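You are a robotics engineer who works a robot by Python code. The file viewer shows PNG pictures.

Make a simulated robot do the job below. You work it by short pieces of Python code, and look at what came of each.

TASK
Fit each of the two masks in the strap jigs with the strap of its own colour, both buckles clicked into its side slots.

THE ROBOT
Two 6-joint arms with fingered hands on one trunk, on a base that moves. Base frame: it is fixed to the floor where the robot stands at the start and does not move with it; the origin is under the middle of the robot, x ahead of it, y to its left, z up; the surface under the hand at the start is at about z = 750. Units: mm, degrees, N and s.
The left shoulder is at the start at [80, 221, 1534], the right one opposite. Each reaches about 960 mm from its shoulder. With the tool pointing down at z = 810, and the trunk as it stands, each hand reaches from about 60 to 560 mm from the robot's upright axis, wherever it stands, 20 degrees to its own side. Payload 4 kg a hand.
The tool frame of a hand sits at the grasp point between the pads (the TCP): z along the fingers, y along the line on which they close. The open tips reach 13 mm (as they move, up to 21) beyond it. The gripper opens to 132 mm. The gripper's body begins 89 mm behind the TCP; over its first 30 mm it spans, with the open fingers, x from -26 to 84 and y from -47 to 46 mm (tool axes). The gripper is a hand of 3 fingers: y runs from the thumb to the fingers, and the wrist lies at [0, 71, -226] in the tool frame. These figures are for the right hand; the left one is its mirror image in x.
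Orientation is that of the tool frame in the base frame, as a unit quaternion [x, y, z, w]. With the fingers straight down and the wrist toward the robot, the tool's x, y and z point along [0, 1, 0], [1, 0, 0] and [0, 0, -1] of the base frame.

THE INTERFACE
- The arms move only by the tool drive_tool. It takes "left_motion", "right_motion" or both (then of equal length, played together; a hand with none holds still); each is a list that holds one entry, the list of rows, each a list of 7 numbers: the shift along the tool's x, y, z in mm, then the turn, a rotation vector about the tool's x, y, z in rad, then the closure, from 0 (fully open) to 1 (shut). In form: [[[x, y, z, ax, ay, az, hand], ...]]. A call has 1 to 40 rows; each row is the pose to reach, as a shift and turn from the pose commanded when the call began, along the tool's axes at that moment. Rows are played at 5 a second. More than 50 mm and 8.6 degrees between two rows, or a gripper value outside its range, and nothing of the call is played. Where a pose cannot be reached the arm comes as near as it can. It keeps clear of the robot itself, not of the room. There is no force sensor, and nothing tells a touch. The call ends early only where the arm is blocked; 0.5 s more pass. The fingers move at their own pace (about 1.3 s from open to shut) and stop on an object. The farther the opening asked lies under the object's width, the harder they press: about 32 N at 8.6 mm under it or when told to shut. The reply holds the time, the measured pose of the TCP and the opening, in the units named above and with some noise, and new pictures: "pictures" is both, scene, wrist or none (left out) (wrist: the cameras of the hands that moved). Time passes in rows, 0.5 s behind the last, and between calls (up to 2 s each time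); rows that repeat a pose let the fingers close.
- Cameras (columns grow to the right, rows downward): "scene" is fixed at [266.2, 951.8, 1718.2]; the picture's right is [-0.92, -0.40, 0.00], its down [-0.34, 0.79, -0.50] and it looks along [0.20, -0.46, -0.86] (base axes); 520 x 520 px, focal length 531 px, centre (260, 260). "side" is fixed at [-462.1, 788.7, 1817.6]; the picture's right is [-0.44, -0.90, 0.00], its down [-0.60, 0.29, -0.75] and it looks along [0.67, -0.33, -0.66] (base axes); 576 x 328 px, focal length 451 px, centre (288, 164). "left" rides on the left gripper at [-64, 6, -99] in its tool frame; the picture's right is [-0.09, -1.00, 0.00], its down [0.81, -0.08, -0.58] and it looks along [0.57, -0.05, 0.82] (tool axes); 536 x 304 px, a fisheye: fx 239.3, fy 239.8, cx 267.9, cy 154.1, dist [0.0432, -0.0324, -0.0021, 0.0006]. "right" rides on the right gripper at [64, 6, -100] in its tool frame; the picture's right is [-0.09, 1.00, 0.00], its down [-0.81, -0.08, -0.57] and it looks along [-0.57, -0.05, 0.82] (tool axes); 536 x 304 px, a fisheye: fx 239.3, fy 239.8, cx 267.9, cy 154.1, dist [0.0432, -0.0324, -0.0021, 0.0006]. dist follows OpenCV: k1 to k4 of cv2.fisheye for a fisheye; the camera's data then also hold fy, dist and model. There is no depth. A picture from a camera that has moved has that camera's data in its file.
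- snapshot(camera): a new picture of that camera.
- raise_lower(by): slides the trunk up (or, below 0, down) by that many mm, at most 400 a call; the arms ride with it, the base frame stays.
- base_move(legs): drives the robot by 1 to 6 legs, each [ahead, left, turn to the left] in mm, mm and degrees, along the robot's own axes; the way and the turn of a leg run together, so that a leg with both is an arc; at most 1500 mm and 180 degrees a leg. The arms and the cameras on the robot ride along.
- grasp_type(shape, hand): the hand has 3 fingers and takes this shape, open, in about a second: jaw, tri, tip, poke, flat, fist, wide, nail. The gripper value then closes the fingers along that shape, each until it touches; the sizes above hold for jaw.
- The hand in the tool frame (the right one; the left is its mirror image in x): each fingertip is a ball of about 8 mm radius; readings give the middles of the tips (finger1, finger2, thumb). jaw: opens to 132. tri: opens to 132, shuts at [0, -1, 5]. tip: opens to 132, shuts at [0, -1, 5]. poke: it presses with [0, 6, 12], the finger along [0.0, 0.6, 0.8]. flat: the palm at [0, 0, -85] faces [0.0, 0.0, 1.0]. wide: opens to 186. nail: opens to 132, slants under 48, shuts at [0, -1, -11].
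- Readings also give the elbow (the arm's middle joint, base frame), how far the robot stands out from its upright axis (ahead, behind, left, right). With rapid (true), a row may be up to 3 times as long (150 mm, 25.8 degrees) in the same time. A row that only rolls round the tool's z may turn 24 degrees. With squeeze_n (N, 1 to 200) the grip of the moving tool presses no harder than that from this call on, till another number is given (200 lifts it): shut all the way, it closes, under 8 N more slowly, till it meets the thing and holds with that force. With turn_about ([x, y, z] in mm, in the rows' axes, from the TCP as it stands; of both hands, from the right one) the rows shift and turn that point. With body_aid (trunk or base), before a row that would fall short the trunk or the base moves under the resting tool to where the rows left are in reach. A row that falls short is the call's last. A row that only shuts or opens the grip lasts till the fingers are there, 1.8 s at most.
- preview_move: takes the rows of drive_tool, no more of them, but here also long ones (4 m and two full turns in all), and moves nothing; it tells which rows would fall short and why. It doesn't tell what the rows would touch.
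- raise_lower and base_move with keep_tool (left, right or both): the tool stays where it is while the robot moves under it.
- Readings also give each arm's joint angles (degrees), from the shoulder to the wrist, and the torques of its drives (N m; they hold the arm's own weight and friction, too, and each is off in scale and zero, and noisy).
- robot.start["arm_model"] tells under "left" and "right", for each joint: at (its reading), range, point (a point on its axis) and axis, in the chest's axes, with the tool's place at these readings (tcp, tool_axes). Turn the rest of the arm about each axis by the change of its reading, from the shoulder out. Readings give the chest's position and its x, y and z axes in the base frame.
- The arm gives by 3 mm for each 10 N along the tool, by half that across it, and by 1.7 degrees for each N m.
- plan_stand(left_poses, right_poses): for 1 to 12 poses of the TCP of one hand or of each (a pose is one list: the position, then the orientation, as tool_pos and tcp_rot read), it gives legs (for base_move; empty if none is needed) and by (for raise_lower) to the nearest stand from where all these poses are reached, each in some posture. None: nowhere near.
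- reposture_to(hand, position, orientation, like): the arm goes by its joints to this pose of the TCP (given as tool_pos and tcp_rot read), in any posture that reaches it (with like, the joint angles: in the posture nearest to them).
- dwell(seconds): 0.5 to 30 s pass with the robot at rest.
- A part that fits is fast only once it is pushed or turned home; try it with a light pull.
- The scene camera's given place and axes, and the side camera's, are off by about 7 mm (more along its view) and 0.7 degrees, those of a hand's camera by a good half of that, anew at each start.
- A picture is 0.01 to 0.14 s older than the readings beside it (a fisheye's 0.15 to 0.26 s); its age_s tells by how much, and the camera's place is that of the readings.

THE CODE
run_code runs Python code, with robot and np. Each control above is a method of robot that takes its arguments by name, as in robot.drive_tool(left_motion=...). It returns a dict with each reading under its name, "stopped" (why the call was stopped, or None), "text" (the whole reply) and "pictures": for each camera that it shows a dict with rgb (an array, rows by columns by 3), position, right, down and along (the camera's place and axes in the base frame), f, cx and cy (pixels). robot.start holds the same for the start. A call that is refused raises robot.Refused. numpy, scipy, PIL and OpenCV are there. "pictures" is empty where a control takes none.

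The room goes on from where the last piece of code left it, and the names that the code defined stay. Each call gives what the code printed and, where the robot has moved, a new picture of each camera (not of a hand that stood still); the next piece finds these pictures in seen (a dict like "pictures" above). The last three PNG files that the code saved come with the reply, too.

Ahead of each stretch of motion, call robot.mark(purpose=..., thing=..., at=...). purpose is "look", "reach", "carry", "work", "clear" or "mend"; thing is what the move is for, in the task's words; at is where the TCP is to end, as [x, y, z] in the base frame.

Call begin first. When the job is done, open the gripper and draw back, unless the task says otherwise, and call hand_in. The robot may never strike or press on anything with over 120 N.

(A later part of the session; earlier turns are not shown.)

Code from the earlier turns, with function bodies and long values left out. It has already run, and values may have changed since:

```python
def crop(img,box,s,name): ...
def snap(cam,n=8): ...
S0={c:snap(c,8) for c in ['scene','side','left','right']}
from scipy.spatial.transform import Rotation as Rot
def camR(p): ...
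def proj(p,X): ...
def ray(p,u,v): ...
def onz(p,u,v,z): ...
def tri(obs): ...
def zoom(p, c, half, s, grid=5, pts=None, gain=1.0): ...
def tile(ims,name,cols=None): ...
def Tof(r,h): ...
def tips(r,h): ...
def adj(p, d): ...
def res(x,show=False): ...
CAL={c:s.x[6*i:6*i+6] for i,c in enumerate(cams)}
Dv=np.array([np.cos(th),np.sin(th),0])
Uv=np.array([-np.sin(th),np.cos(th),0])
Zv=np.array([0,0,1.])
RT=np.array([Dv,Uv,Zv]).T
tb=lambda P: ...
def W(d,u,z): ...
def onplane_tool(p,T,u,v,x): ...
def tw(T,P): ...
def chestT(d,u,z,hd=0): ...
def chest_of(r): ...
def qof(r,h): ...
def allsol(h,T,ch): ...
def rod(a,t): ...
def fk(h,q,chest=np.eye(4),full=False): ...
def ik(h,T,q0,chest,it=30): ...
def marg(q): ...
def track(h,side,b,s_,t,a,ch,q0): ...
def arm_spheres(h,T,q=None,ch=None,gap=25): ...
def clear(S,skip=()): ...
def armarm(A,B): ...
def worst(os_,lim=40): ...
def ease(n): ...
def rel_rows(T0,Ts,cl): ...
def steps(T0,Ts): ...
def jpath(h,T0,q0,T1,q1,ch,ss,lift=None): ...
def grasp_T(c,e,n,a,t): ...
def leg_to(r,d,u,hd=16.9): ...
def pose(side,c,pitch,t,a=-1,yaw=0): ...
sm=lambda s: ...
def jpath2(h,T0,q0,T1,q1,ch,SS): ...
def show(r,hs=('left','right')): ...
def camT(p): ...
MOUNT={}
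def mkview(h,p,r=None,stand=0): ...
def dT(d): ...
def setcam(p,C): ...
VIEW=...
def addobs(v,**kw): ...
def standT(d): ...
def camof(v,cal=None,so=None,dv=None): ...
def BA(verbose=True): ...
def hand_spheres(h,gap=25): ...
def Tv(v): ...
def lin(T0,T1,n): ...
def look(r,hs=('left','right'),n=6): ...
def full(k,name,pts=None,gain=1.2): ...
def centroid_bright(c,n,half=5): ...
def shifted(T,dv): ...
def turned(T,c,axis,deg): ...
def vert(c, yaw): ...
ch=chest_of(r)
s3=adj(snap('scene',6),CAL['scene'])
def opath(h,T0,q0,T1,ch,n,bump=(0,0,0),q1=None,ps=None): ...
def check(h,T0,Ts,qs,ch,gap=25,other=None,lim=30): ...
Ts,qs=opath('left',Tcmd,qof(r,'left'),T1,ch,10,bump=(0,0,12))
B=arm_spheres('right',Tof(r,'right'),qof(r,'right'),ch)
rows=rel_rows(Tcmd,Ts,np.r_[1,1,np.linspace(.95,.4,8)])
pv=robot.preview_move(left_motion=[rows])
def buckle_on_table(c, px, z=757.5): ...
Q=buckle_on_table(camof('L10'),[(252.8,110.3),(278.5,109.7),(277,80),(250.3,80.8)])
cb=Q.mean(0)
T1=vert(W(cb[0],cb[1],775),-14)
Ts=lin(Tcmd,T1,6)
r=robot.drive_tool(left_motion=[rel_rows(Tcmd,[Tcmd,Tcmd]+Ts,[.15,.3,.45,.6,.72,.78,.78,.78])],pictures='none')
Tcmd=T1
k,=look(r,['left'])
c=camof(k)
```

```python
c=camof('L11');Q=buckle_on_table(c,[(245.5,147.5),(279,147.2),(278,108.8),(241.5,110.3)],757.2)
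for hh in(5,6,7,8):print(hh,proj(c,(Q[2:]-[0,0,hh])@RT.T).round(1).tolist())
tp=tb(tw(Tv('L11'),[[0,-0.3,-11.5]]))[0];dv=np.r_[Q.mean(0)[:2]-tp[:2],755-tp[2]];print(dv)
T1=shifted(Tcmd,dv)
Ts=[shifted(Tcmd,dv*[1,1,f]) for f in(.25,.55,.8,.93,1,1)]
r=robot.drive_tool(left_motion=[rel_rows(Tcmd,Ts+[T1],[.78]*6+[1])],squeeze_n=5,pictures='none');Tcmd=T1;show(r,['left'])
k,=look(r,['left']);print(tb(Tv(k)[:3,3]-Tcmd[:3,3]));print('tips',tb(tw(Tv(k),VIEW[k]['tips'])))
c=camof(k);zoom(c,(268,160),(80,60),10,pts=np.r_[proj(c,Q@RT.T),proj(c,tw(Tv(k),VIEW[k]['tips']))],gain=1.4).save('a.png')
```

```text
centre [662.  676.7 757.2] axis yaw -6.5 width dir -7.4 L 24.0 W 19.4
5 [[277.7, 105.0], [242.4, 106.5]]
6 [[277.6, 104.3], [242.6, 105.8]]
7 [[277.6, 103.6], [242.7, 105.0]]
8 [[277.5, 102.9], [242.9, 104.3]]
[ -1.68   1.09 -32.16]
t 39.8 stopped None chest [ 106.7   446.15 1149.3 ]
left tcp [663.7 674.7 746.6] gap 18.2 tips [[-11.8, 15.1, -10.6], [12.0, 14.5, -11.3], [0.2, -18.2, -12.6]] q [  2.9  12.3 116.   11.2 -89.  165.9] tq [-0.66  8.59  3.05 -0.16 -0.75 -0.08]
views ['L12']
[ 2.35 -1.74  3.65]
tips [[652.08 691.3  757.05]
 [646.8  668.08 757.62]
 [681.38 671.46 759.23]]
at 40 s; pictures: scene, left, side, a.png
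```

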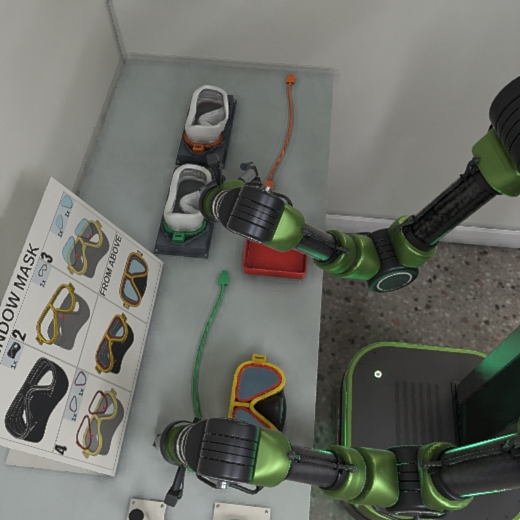

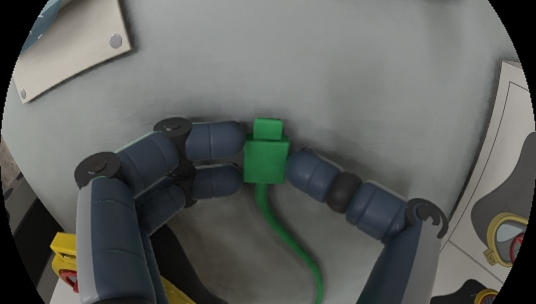

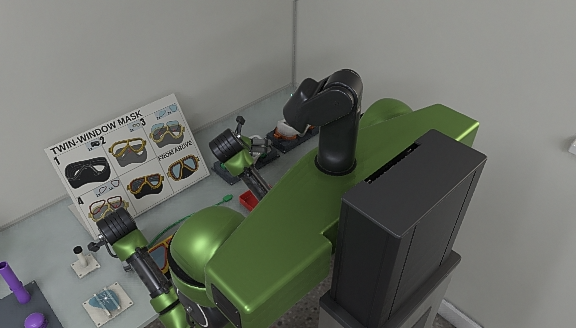

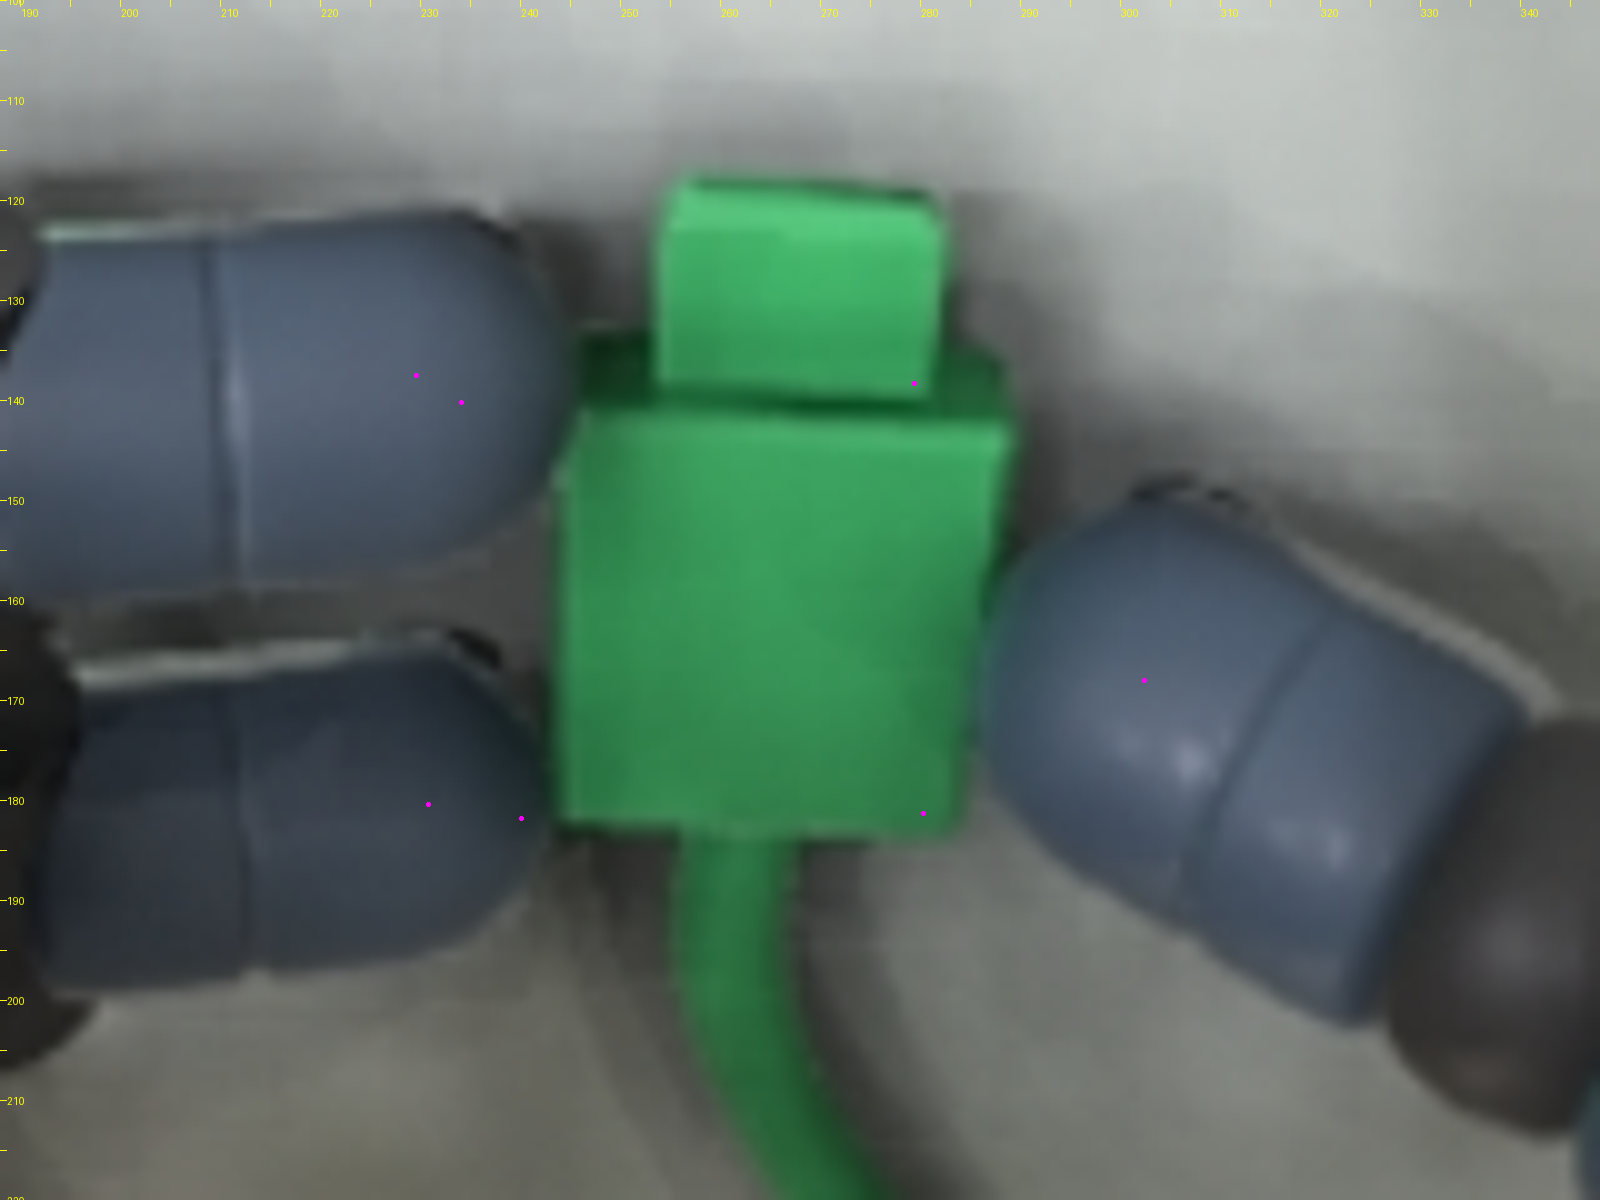

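```python
robot.mark(purpose='carry',thing='left buckle of the green strap',at=W(640,480,1150).round().tolist())
Ts=[shifted(Tcmd,v) for v in((0,0,0),(0,0,5),(0,0,12),(0,-1,20),(0,-3,28),(0,-5,35))]
r=robot.drive_tool(left_motion=[rel_rows(Tcmd,Ts,1)],pictures='none');Tcmd=Ts[-1];show(r,['left'])
k,=look(r,['left']);print(tb(Tv(k)[:3,3]-Tcmd[:3,3]));print('tips',tb(tw(Tv(k),VIEW[k]['tips'])))
c=camof(k);zoom(c,(268,160),(80,60),10,pts=np.r_[proj(c,Q@RT.T),proj(c,tw(Tv(k),VIEW[k]['tips']))],gain=1.4).save('a.png')
```

```text
t 41.7 stopped None chest [ 108.87  445.7  1149.1 ]
left tcp [663.23 672.12 778.  ] gap 17.6 tips [[-11.8, 15.1, -10.6], [12.0, 14.5, -11.3], [0.2, -18.2, -12.6]] q [  2.3  15.1 118.2  10.7 -94.5 167.3] tq [-0.59 16.11  6.19  0.14  0.45 -0.03]
views ['L13']
[1.15 0.17 0.52]
tips [[650.97 688.19 789.04]
 [645.68 664.97 789.6 ]
 [680.28 668.34 790.96]]
at 42 s; pictures: scene, left, side, a.png
```

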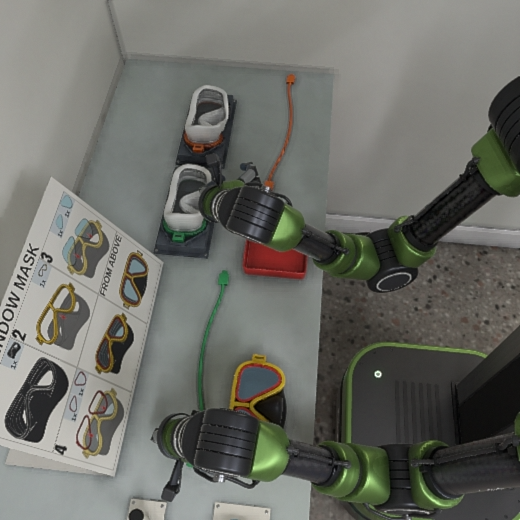

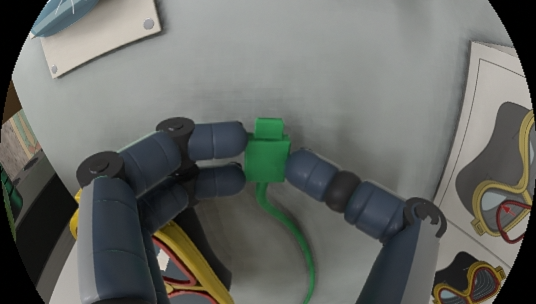

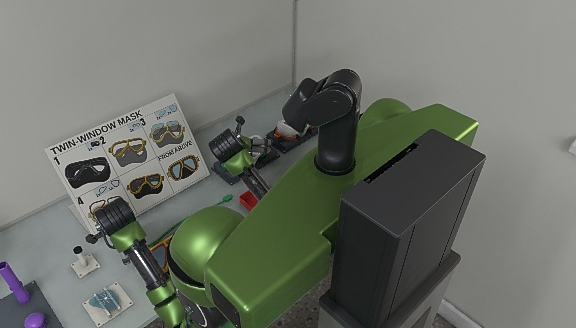

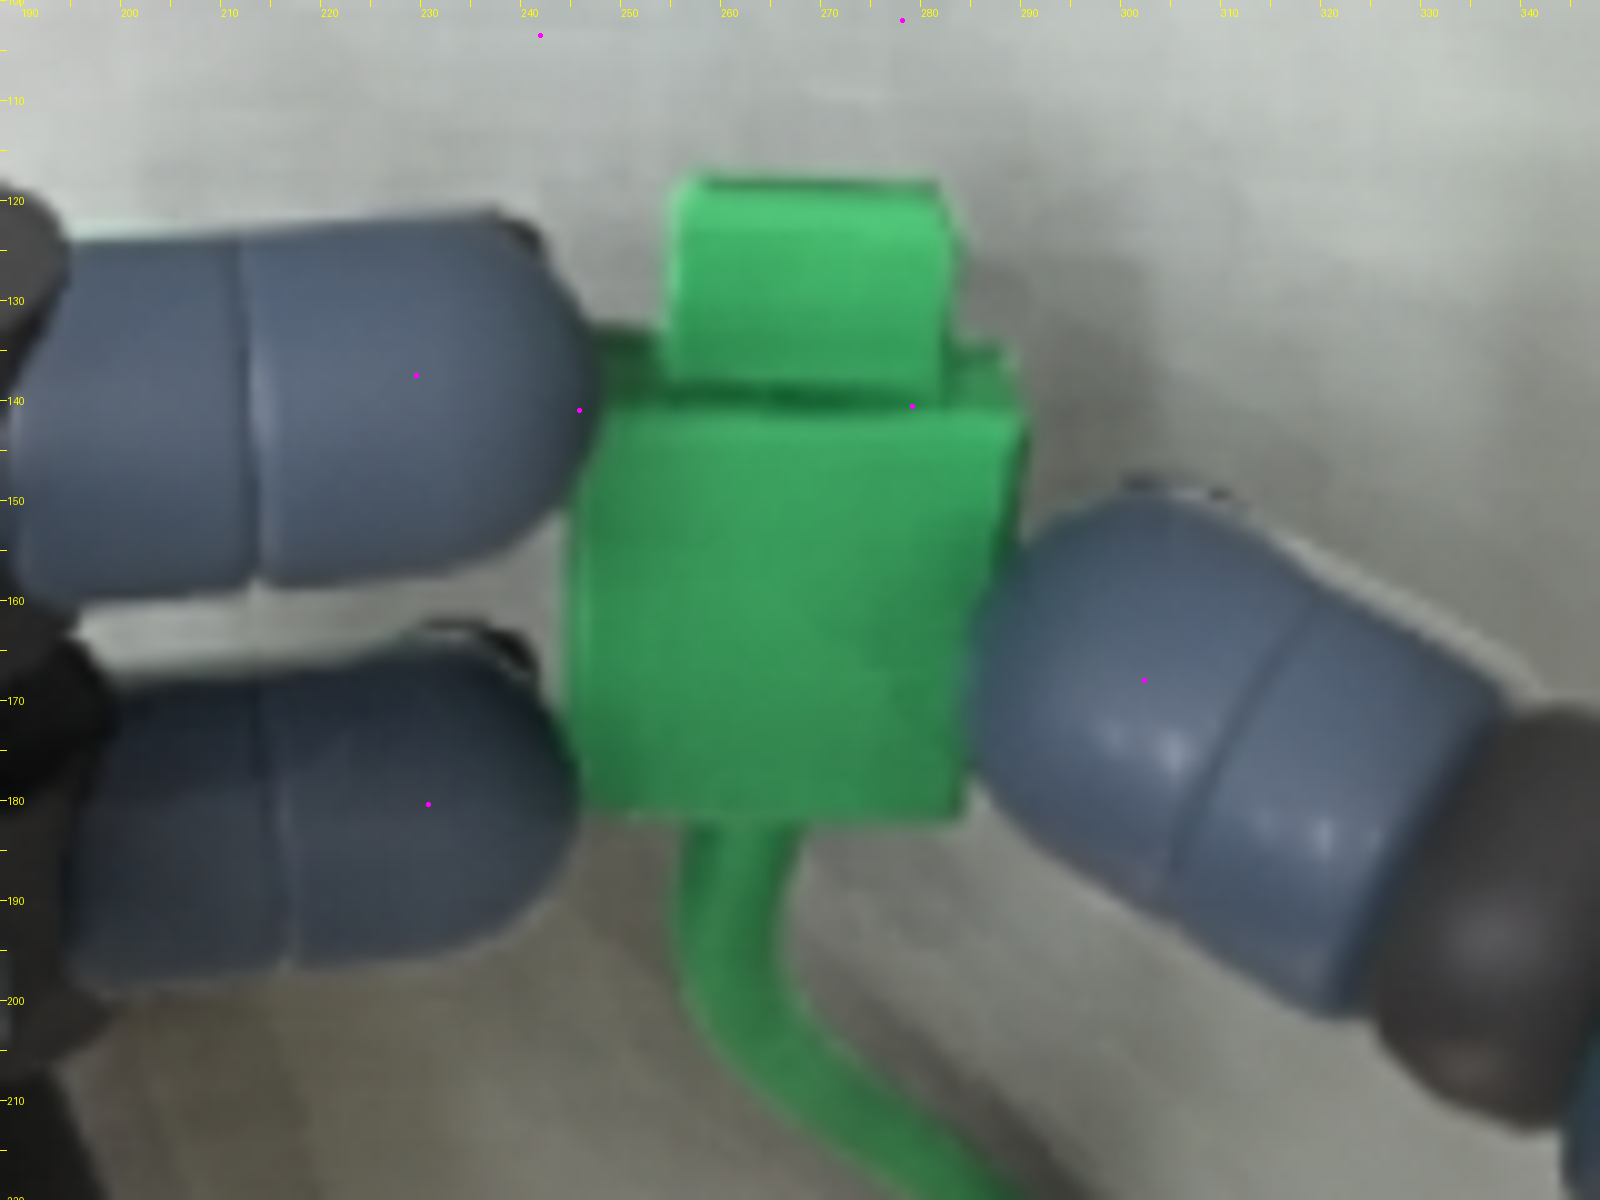

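```python
def tilt(c,side,t,yaw=0):
    Y=Rot.from_euler('z',yaw,degrees=True).as_matrix();y=-(Y@Dv);t=np.radians(t);z=side*np.sin(t)*(Y@Uv)-np.cos(t)*Zv;T=np.eye(4);T[:3,:3]=np.array([np.cross(y,z),y,z]).T;T[:3,3]=c;return T
ch=chest_of(r)
def up(ch,dz):
    c=ch.copy();c[:3,3]+=ch[:3,2]*dz;return c
qL,qR=qof(r,'left'),qof(r,'right')
for t in(40,50,60):
  for d0 in (620,660):
    T=tilt(W(d0,480,905),1,t);print('L',t,d0,ik('left',T,[-30,20,110,-30,-100,160],ch,60))
for pitch in(40,60,75):
    T=pose(-1,W(650,190,890),pitch,65);print('R',pitch,[ik('right',T,[0,20,110,0,-100,160],up(ch,dz),60)[0].round(0) for dz in(0,100,200,290)])
for dz in(260,290,320):
  for u0 in(400,440):
    T=pose(-1,W(650,u0,850),90,65);print('Rp',dz,u0,ik('right',T,[0,20,110,30,-70,160],up(ch,dz),60))
    T=pose(1,W(650,u0+60,830),90,65);print('  Lp',ik('left',T,[0,20,110,30,-70,160],up(ch,dz),60))
    T=pose(-1,W(650,u0-30,1080),90,65);print('  Rhigh',ik('right',T,[0,20,110,30,-70,160],up(ch,dz),60))
```

```text
L 40 620 (array([ -42.48,   32.5 ,  104.46,  -57.34, -109.16,  172.71]), np.float64(0.0015135369648447466))
L 40 660 (array([ -39.56,   36.09,   97.6 ,  -54.77, -105.63,  174.35]), np.float64(0.0014833441877840623))
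L 50 620 (array([ -44.79,   32.19,   99.18,  -65.06, -106.76,  169.82]), np.float64(0.05015965889046409))
L 50 660 (array([ -41.84,   35.93,   92.27,  -62.68, -103.33,  171.72]), np.float64(0.029770514327454436))
L 60 620 (array([ -46.54,   31.65,   93.81,  -72.28, -104.38,  167.53]), np.float64(0.0001740731890729889))
L 60 660 (array([ -43.58,   35.57,   86.8 ,  -70.15, -101.06,  169.71]), np.float64(0.00014731043373998474))
R 40 [array([  -4.,   27.,  124.,  -10., -114.,  148.]), array([ -4.,  15., 120., -10., -98., 151.]), array([ -4.,   7., 112., -10., -82., 153.]), array([ -4.,   3., 100., -10., -68., 156.])]
R 60 [array([   7.,   28.,  124.,   15., -115.,  161.]), array([   7.,   16.,  121.,   14., -100.,  157.]), array([  7.,   8., 113.,  13., -84., 153.]), array([  7.,   4., 102.,  14., -70., 150.])]
R 75 [array([  15.,   28.,  122.,   33., -112.,  170.]), array([ 15.,  16., 118.,  31., -99., 162.]), array([ 15.,   9., 109.,  30., -85., 154.]), array([ 15.,   5.,  98.,  32., -72., 146.])]
Rp 260 400 (array([ -6.6 ,   3.14,  94.55,  33.92, -54.97, 165.82]), np.float64(0.032153780950016315))
  Lp (array([-11.75,   4.52,  89.56,  32.43, -49.66, 167.68]), np.float64(7.420086727488323e-05))
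  Rhigh (array([ -2.35,  15.04, 120.63,  30.31, -89.46, 183.31]), np.float64(0.0010585882679565045))
Rp 260 440 (array([-12.17,   4.2 ,  93.31,  29.78, -51.89, 171.53]), np.float64(0.06053286128789709))
  Lp (array([ -6.2 ,   3.59,  90.66,  36.42, -52.93, 161.96]), np.float64(0.05603438475354456))
  Rhigh (array([ -8.03,  15.53, 119.89,  26.16, -87.35, 186.69]), np.float64(0.0019587309790175186))
Rp 290 400 (array([ -6.6 ,   3.22,  89.47,  36.09, -50.86, 162.22]), np.float64(0.07873577182943611))
  Lp (array([-11.76,   4.9 ,  84.09,  35.01, -45.42, 163.86]), np.float64(0.00020407183617524122))
  Rhigh (array([ -2.35,  12.15, 118.58,  30.43, -85.2 , 180.81]), np.float64(0.0015233325076969108))
Rp 290 440 (array([-12.16,   4.3 ,  88.19,  31.97, -47.58, 168.15]), np.float64(0.00010022624109558718))
  Lp (array([ -6.2 ,   3.96,  85.2 ,  38.94, -48.91, 157.95]), np.float64(0.00010572342591797014))
  Rhigh (array([ -8.02,  12.67, 117.84,  26.35, -82.96, 184.51]), np.float64(0.0010384452880651956))
Rp 320 400 (array([ -6.59,   3.72,  83.85,  38.82, -46.81, 158.08]), np.float64(0.00017565375652180205))
  Lp (array([-11.76,   5.73,  78.01,  38.34, -41.2 , 159.3 ]), np.float64(0.0008422945121146544))
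  Rhigh (array([ -2.34,   9.64, 116.14,  30.74, -80.93, 178.27]), np.float64(0.0016242956797251342))
Rp 320 440 (array([-12.16,   4.81,  82.55,  34.75, -43.3 , 164.19]), np.float64(0.0003292200257920448))
  Lp (array([ -6.21,   4.77,  79.17,  42.12, -44.93, 153.31]), np.float64(0.00047064119918240163))
  Rhigh (array([ -8.02,  10.18, 115.41,  26.71, -78.55, 182.28]), np.float64(0.002154389403170391))
at 42 s; pictures: none, as the robot has not moved
```

```python
out=[];chH=up(ch,290)
for d0 in(480,540,600,660):
  for zh in(800,850,900,950):
    for u0 in(400,430,460):
      qr,e=ik('right',pose(-1,W(d0,u0,zh),90,65),[0,20,110,30,-70,160],chH,60)
      if e>1:continue
      for t in(45,60,75,90):
        cs=np.cos(np.radians(t));ql,e=ik('left',tilt(W(d0,u0+45*cs,zh+355-20*cs),1,t),[-30,20,110,-60,-100,160],chH,60)
        if e<1:out.append((round(min(marg(qr),marg(ql)),1),d0,zh,u0,t,qr.round(0),ql.round(0)))
out.sort(key=lambda a:-a[0])
for o in out[:14]:print(o)
print([o for o in out if o[1]==660][:3])
```

```text
(np.float64(6.1), 540, 850, 400, 90, array([ -9., -13., 106.,  34., -50., 165.]), array([ -60.,   32.,   75.,  -96., -109.,  162.]))
(np.float64(5.2), 600, 850, 400, 90, array([ -8.,  -4.,  98.,  35., -51., 164.]), array([ -55.,   38.,   65.,  -93., -104.,  167.]))
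(np.float64(4.7), 540, 800, 430, 90, array([-15., -11.,  96.,  34., -40., 165.]), array([ -59.,   26.,   76.,  -94., -108.,  167.]))
(np.float64(4.3), 660, 900, 400, 75, array([ -6.,   5.,  96.,  33., -58., 168.]), array([ -50.,   46.,   68.,  -83., -102.,  168.]))
(np.float64(4.3), 660, 900, 400, 90, array([ -6.,   5.,  96.,  33., -58., 168.]), array([ -51.,   46.,   58.,  -93., -100.,  166.]))
(np.float64(4.1), 540, 850, 400, 75, array([ -9., -13., 106.,  34., -50., 165.]), array([ -59.,   32.,   85.,  -87., -111.,  166.]))
(np.float64(3.2), 600, 800, 460, 90, array([-17.,  -1.,  86.,  32., -39., 168.]), array([ -52.,   28.,   73.,  -92., -101.,  169.]))
(np.float64(3.0), 600, 850, 430, 75, array([-12.,  -4.,  97.,  31., -48., 169.]), array([ -52.,   33.,   82.,  -84., -105.,  166.]))
(np.float64(3.0), 600, 850, 430, 90, array([-12.,  -4.,  97.,  31., -48., 169.]), array([ -54.,   33.,   73.,  -94., -103.,  164.]))
(np.float64(2.9), 600, 850, 430, 60, array([-12.,  -4.,  97.,  31., -48., 169.]), array([ -50.,   33.,   92.,  -74., -107.,  169.]))
(np.float64(2.8), 660, 850, 430, 90, array([-11.,   6.,  87.,  33., -48., 166.]), array([-49.,  40.,  60., -92., -98., 169.]))
(np.float64(2.6), 600, 850, 400, 75, array([ -8.,  -4.,  98.,  35., -51., 164.]), array([ -54.,   37.,   76.,  -84., -106.,  169.]))
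(np.float64(2.5), 600, 900, 400, 60, array([ -8.,  -4., 106.,  32., -58., 169.]), array([ -52.,   40.,   89.,  -76., -110.,  166.]))
(np.float64(2.5), 600, 900, 400, 75, array([ -8.,  -4., 106.,  32., -58., 169.]), array([ -54.,   40.,   79.,  -86., -107.,  163.]))
[(np.float64(4.3), 660, 900, 400, 75, array([ -6.,   5.,  96.,  33., -58., 168.]), array([ -50.,   46.,   68.,  -83., -102.,  168.])), (np.float64(4.3), 660, 900, 400, 90, array([ -6.,   5.,  96.,  33., -58., 168.]), array([ -51.,   46.,   58.,  -93., -100.,  166.])), (np.float64(2.8), 660, 850, 430, 90, array([-11.,   6.,  87.,  33., -48., 166.]), array([-49.,  40.,  60., -92., -98., 169.]))]
at 42 s; pictures: none, as the robot has not moved
```

```python
for lean in(-25,-15,0,15,25):
    c_=W(630,425,915);T=turned(tilt(c_,1,70),c_,Uv,lean);print(lean,ik('left',T,[-30,20,110,-60,-100,160],ch,60),tb(T[:3,0]))
```

```text
-25 (array([-52.67,  34.25,  77.95, -94.89, -96.9 , 188.9 ]), np.float64(0.00020813494684914774)) [ 0.4  -0.34 -0.85]
-15 (array([-52.01,  35.85,  77.96, -88.49, -99.13, 180.98]), np.float64(7.982888527599664e-05)) [ 0.24 -0.34 -0.91]
0 (array([ -50.68,   38.7 ,   76.54,  -79.44, -103.87,  170.33]), np.float64(0.0653943352370406)) [ 0.   -0.34 -0.94]
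15 (array([ -49.05,   41.93,   73.38,  -71.03, -109.66,  161.31]), np.float64(0.08347143274982345)) [-0.24 -0.34 -0.91]
25 (array([ -47.87,   44.2 ,   70.35,  -65.69, -113.76,  156.19]), np.float64(0.08035054461893557)) [-0.4  -0.34 -0.85]
at 42 s; pictures: none, as the robot has not moved
```

```python
TRn=Tof(r,'right');q=qR
for dz in(100,200,290):
    q,e=ik('right',TRn,q,up(ch,dz),60);print(dz,q,e)
if marg(q)>5:
    r=robot.raise_lower(by=290,keep_tool='right');show(r)
    ks=look(r);full(ks[0],'a.png')
```

```text
100 [-16.62  12.22 108.83 -44.25 -87.2  143.19] 0.00015581610365774878
200 [-16.62   7.8   97.19 -45.96 -75.83 154.67] 0.0001952681839722019
290 [-16.62   7.46  82.58 -49.85 -65.77 166.4 ] 0.00022066172208613167
t 46.6 stopped None chest [ 109.09  446.78 1436.6 ]
left tcp [ 663.13  672.47 1066.7 ] gap 17.5 tips [[-11.8, 15.1, -10.6], [12.0, 14.5, -11.3], [0.2, -18.2, -12.6]] q [  2.3  15.4 118.4  10.8 -94.9 167.4] tq [-1.04 16.21  6.78  0.13  0.49  0.01]
right tcp [662.12 168.29 899.4 ] gap 33.2 tips [[11.8, 25.2, 6.1], [-12.1, 25.3, 5.8], [-0.4, -25.9, 4.5]] q [-16.7   6.9  83.8 -50.  -66.  166.4] tq [-0.09 11.33  8.05 -0.9   0.13 -0.23]
views ['L14', 'R14']
at 47 s; pictures: scene, left, side, a.png
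```

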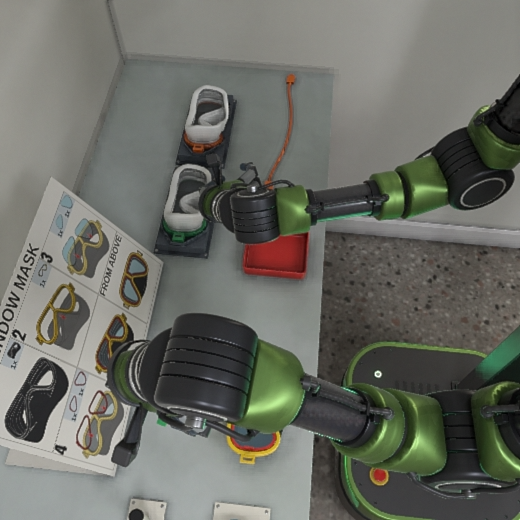

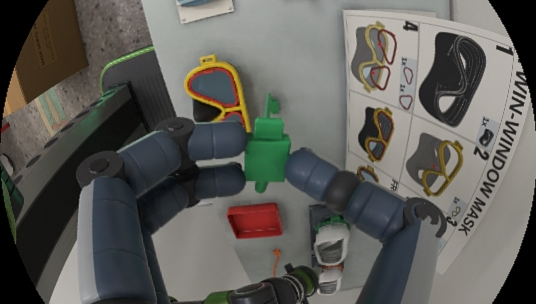

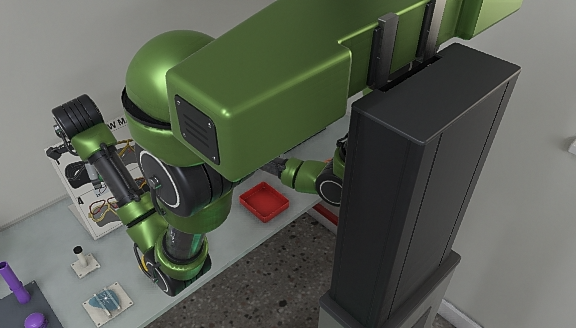

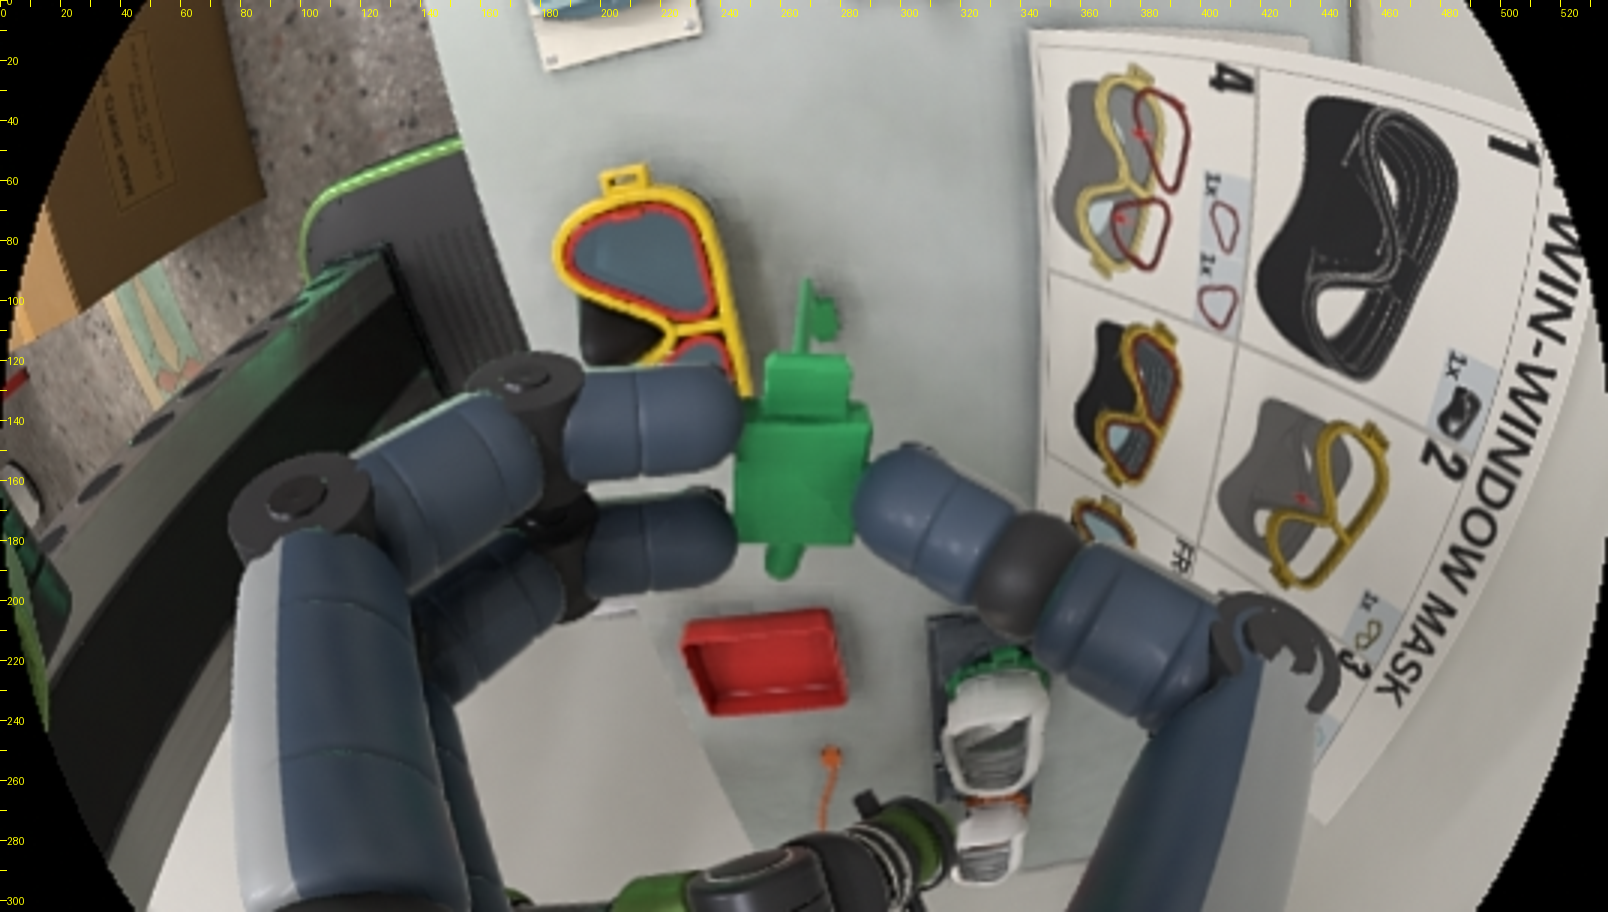

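```python
ch=chest_of(r);qL,qR=qof(r,'left'),qof(r,'right');TL_,TR_=Tv('L14'),Tv('R14')
c_=W(645,425,1205);TL1=turned(tilt(c_,1,70),c_,Uv,13)
TR1=pose(-1,W(648,338,862),90,70)
n=20
TsL,qsL=opath('left',TL_,qL,TL1,ch,n,bump=(8,25,35))
TsR,qsR=opath('right',TR_,qR,TR1,ch,n,bump=(0,0,20))
SA=check('left',TL_,TsL,qsL,ch);SB=check('right',TR_,TsR,qsR,ch,gap=33);print([round(armarm(a,b)) for a,b in zip(SA,SB)])
print(qsL[::3].round(0),qsL[-1],qsR[::3].round(0),qsR[-1])
rowsL,rowsR=rel_rows(TL_,TsL,1),rel_rows(TR_,TsR,.74)
pv=robot.preview_move(left_motion=[rowsL],right_motion=[rowsR]);print(pv['text'])
```

```text
left steps [17.9  4.6] joint margin 1.0 j7max 168.0 {} 
right steps [10.4  5. ] joint margin 6.4 j7max 166.0 {} 
[255, 251, 246, 240, 230, 219, 208, 197, 184, 170, 158, 148, 139, 131, 125, 121, 118, 118, 118, 118]
[[   1.   17.  117.    8.  -97.  167.]
 [  -6.   22.  116.   -2. -105.  167.]
 [ -15.   29.  111.  -17. -111.  164.]
 [ -25.   34.  104.  -34. -114.  159.]
 [ -35.   37.   94.  -49. -113.  157.]
 [ -42.   40.   84.  -61. -110.  159.]
 [ -47.   43.   73.  -70. -108.  162.]] [ -48.3    43.39   70.76  -71.41 -107.64  163.35] [[-17.   8.  84. -47. -67. 166.]
 [-16.   8.  89. -36. -70. 163.]
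 [-13.   8.  94. -23. -74. 161.]
 [-10.   8.  98.  -8. -74. 162.]
 [ -6.   6.  99.   6. -71. 163.]
 [ -3.   4.  98.  20. -66. 162.]
 [ -1.   3.  95.  31. -60. 160.]] [ -0.11   2.41  94.51  33.8  -58.56 158.52]
every row is in reach
left fingertips at the last pose, as now bent (base frame): [[486.0, 584.0, 1224.0], [483.0, 574.0, 1203.0], [516.0, 587.0, 1207.0]]
right fingertips at the last pose, as now bent (base frame): [[513.0, 483.0, 851.0], [498.0, 501.0, 859.0], [546.0, 522.0, 863.0]]
at 47 s; pictures: scene, side
```

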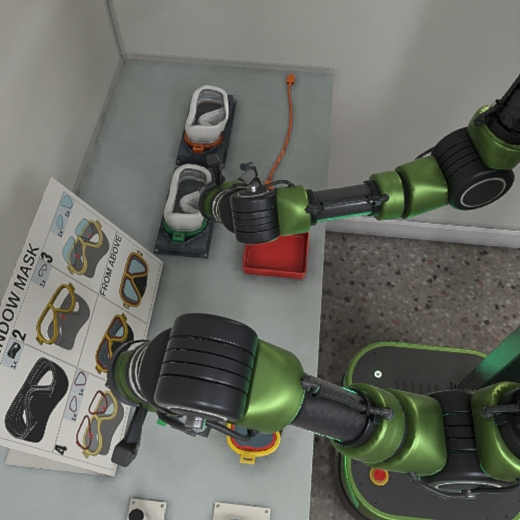

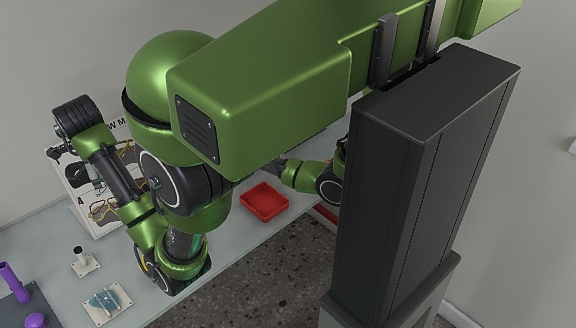

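```python
def ease(n):
    s=np.arange(1,n+1)/n;return 0.15*s+0.85*(3*s**2-2*s**3)
TsL,qsL=opath('left',TL_,qL,TL1,ch,n,bump=(8,15,15));TsR,qsR=opath('right',TR_,qR,TR1,ch,n,bump=(0,0,20))
SA=check('left',TL_,TsL,qsL,ch);SB=check('right',TR_,TsR,qsR,ch,gap=33)
robot.mark(purpose='carry',thing='green strap',at=TL1[:3,3].round().tolist())
r=robot.drive_tool(left_motion=[rel_rows(TL_,TsL,1)],right_motion=[rel_rows(TR_,TsR,.74)],pictures='wrist');show(r)
CMD={'left':TL1,'right':TR1}
```

```text
left steps [20.4  5.2] joint margin 2.9 j7max 168.0 {} 
right steps [11.8  5.7] joint margin 5.9 j7max 166.0 {} 
t 51.9 stopped None chest [ 108.09  444.16 1436.8 ]
left tcp [ 645.01  422.96 1206.1 ] gap 0.2 tips [[-11.9, 3.0, -11.0], [11.6, 2.7, -11.9], [0.1, -6.1, -12.8]] q [ -48.6   43.3   71.7  -71.7 -108.3  162.8] tq [-0.55 23.11  7.1  -1.02  0.27 -0.26]
right tcp [649.32 330.51 863.1 ] gap 33.2 tips [[11.8, 25.2, 6.1], [-12.1, 25.3, 5.8], [-0.4, -25.9, 4.5]] q [ -0.2   2.   95.3  33.4 -59.  159. ] tq [-0.9  10.9   8.    0.29  0.52  0.1 ]
at 52 s; pictures: scene, right, left, side
```

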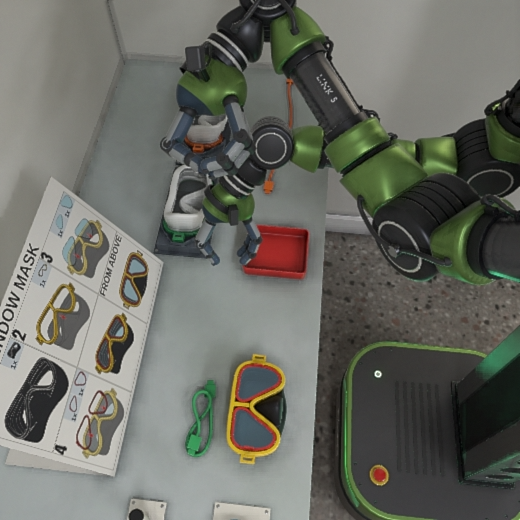

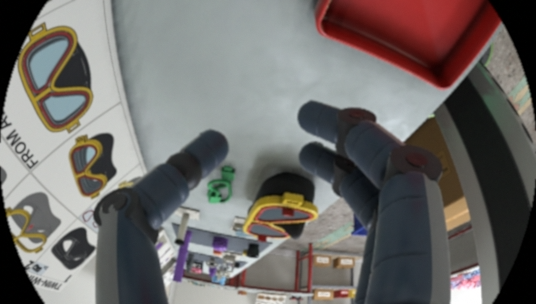

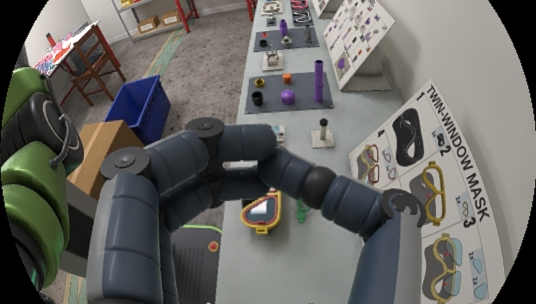

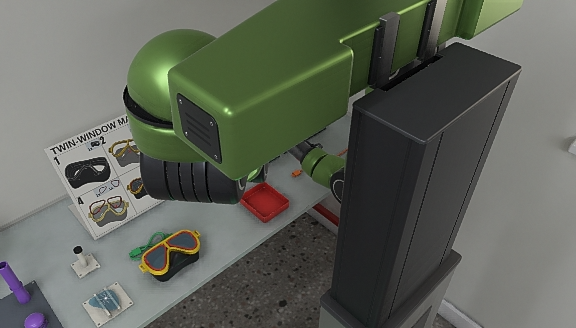

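```python
s4=adj(snap('scene',10),CAL['scene']);sd4=adj(snap('side',10),CAL['side']);ks=look(r)
tile([zoom(s4,(205,418),(35,48),12,gain=1.2),zoom(sd4,(150,245),(30,24),14,gain=1.3)],'a.png')
tile([zoom(camof(ks[1]),(222,185),30,12,gain=1.2),zoom(camof(ks[0]),(303,208),30,12,gain=1.2)],'b.png')
print('yellow moved?',np.abs(s4['rgb'][350:470,225:290]-S0['scene']['rgb'][350:470,225:290]).mean())
```

```text
views ['L15', 'R15']
yellow moved? 1.2686004273504274
at 52 s; pictures: a.png, b.png
```

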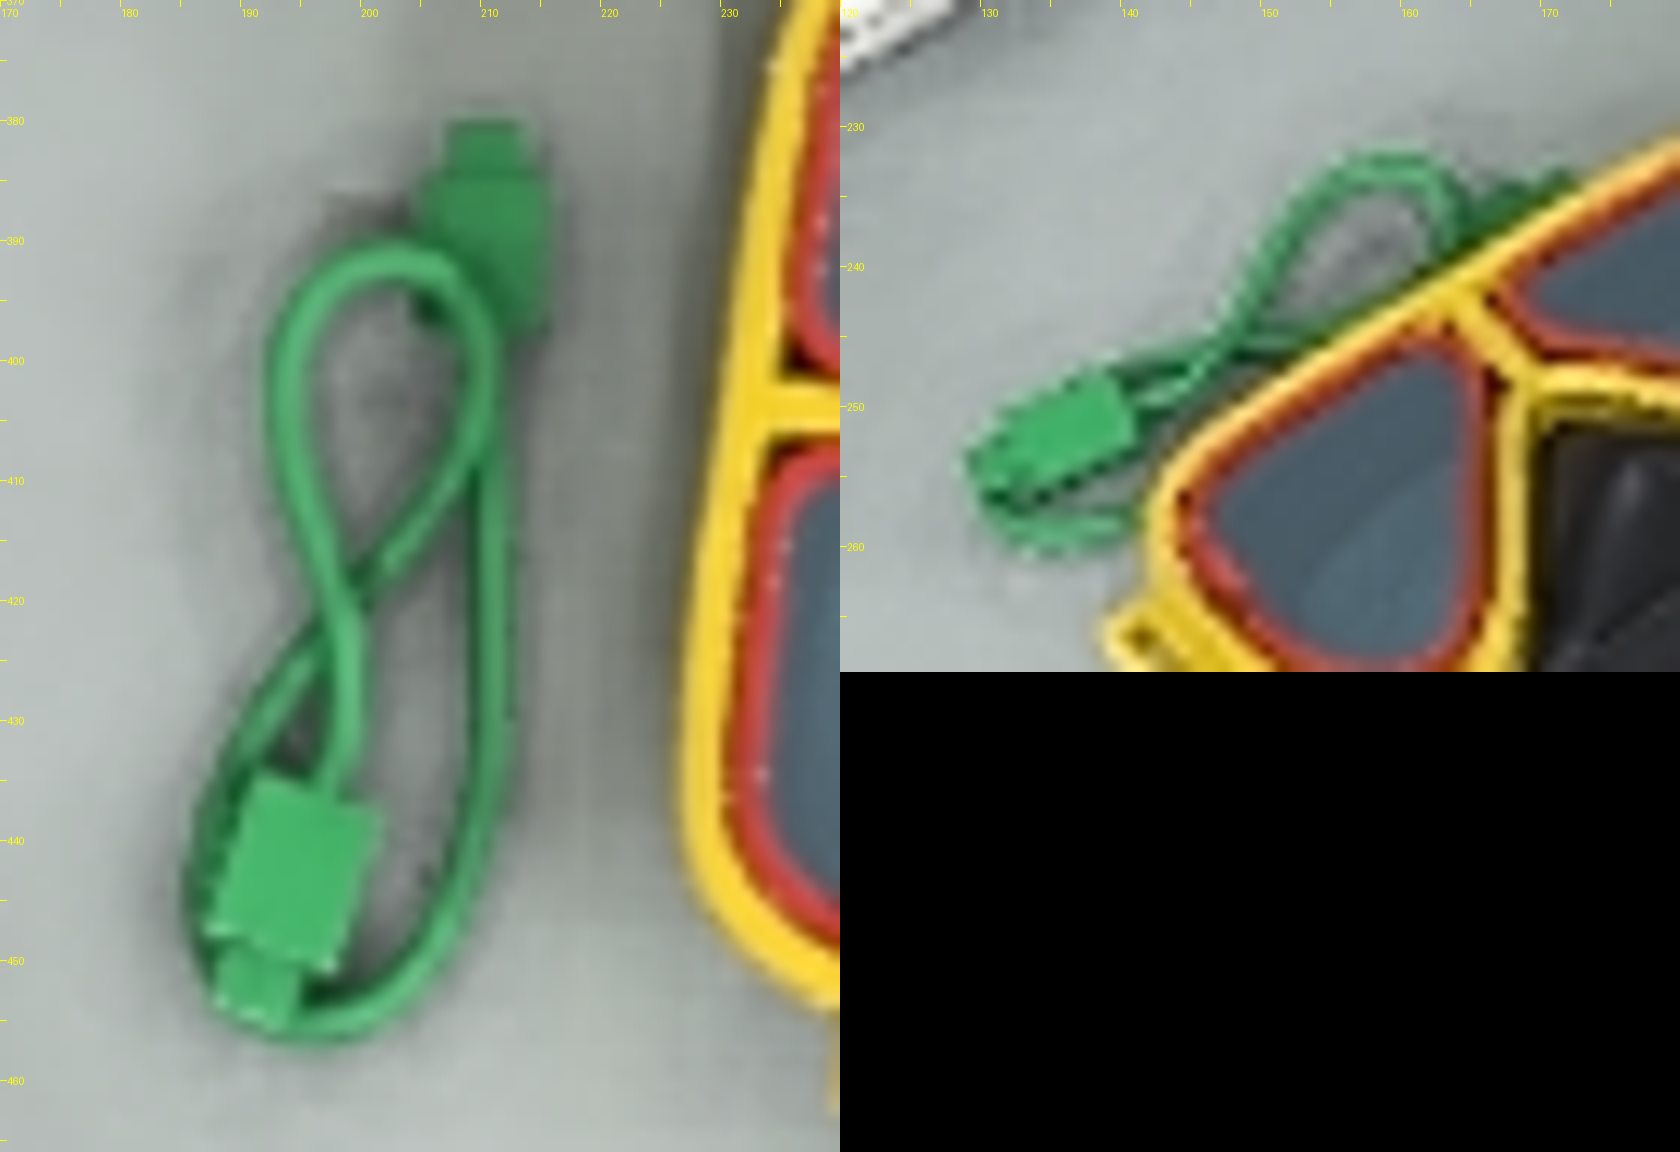

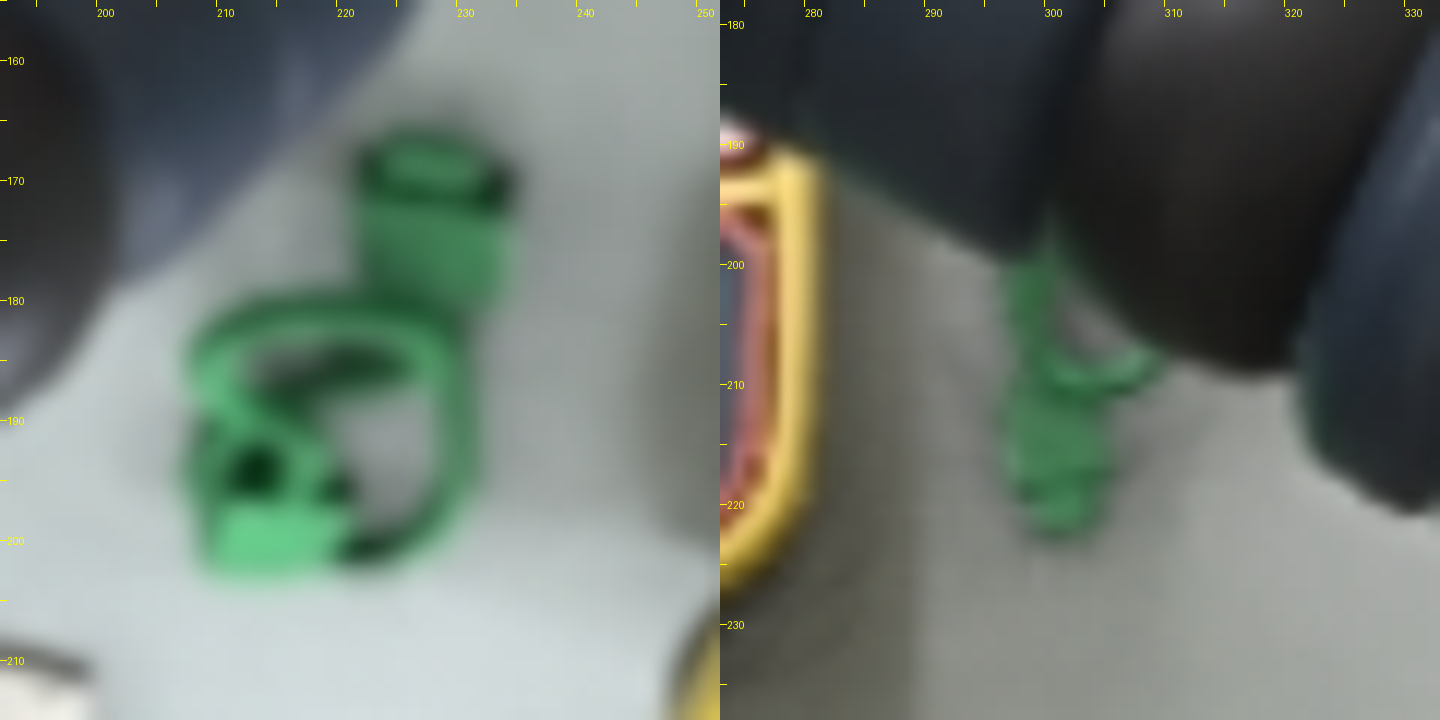

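```python
print('gR before the fall',tb(onz(camof('L14'),274,106,756)),'now',tb(onz(s4,210,390.5,756.5)))
cR=camof('R15')
sc_px=[(191.8,434.5),(201.8,438),(197.7,451.3),(187,447.8)];sd_px=[(139,247.5),(141,251.5),(133.5,255),(131.5,251)];r_px=[(211,196.8),(221,197.5),(219.5,203),(209,202.5)]
for a,b,c_ in zip(sc_px,sd_px,r_px):
    X_,e=tri([(s4,*a),(sd4,*b),(cR,*c_)]);X2,e2=tri([(s4,*a),(cR,*c_)]);print(tb(X_),e,tb(X2),e2)
print('flat buckle for reference',[ (tb(tri([(s4,*a),(cR,*b)])[0]),tri([(s4,*a),(cR,*b)])[1]) for a,b in [((205,384.5),(222,171.8)),((216,385),(234.5,173))]])
print('cord',[tb(onz(s4,u,v,753))[:2] for u,v in[(196,424),(190,433),(186.5,443),(188,452),(196,455.5),(206,449),(211,432)]])
```

```text
gR before the fall [658.17 559.41 756.  ] now [658.24 554.76 756.5 ]
[678.13 636.43 761.31] [[-0.6, -0.2], [0.1, 0.2], [0.3, 0.2]] [677.9  636.57 760.8 ] [[-0.5, -0.1], [0.5, 0.0]]
[661.05 639.23 758.5 ] [[-1.1, -0.6], [0.4, 0.8], [-0.2, 0.8]] [660.13 639.71 756.58] [[-0.5, -0.0], [0.5, 0.0]]
[662.85 661.99 760.4 ] [[-0.3, -0.7], [0.4, 0.9], [-0.9, 0.7]] [661.91 662.75 758.32] [[0.2, 0.0], [-0.2, -0.0]]
[680.9  659.42 763.17] [[0.1, -0.3], [-0.2, 0.1], [-0.0, -0.0]] [680.94 659.91 762.98] [[0.1, 0.0], [-0.0, -0.0]]
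flat buckle for reference [(array([668.6 , 545.25, 758.39]), [[0.2, 0.0], [-0.2, -0.0]]), (array([649.5 , 543.48, 756.64]), [[-0.3, -0.0], [0.4, 0.0]])]
cord [array([673.93, 616.26]), array([681.8 , 632.82]), array([684.88, 650.3 ]), array([679.58, 664.86]), array([664.78, 669.05]), array([649.33, 656.48]), array([645.2 , 627.03])]
at 52 s; pictures: none, as the robot has not moved
```

```python
tile([zoom(camof(k),(266,156),(34,44),9,gain=1.4) for k in('L12','L13','L14')],'a.png')
def tip_from_px(k,u,v,x):
    V=VIEW[k];c=setcam(V['p'],MOUNT[V['h']]@dT(CAL[V['h']]));o,d=ray(c,u,v);return o+d*(x-o[0])/d[0]
for k,l in{'L8':[((229,160.8),12),((288.5,148.3),0)],'L12':[((227,139.3),-12),((227.5,180.5),12),((303,169),0)]}.items():
    for uv,x in l:
        p_=tip_from_px(k,*uv,x);print(k,p_,tb(tw(Tv(k),p_))[0])
```

```text
L8 [12.   17.36  4.06] [649.76 673.   759.21]
L8 [  0.   -12.77   2.34] [681.95 677.25 758.93]
L12 [-12.    15.97 -12.44] [651.27 691.7  758.89]
L12 [ 12.    16.09 -11.51] [645.25 668.47 757.82]
L12 [  0.   -18.3  -13.52] [681.52 671.62 760.16]
at 52 s; pictures: a.png
```

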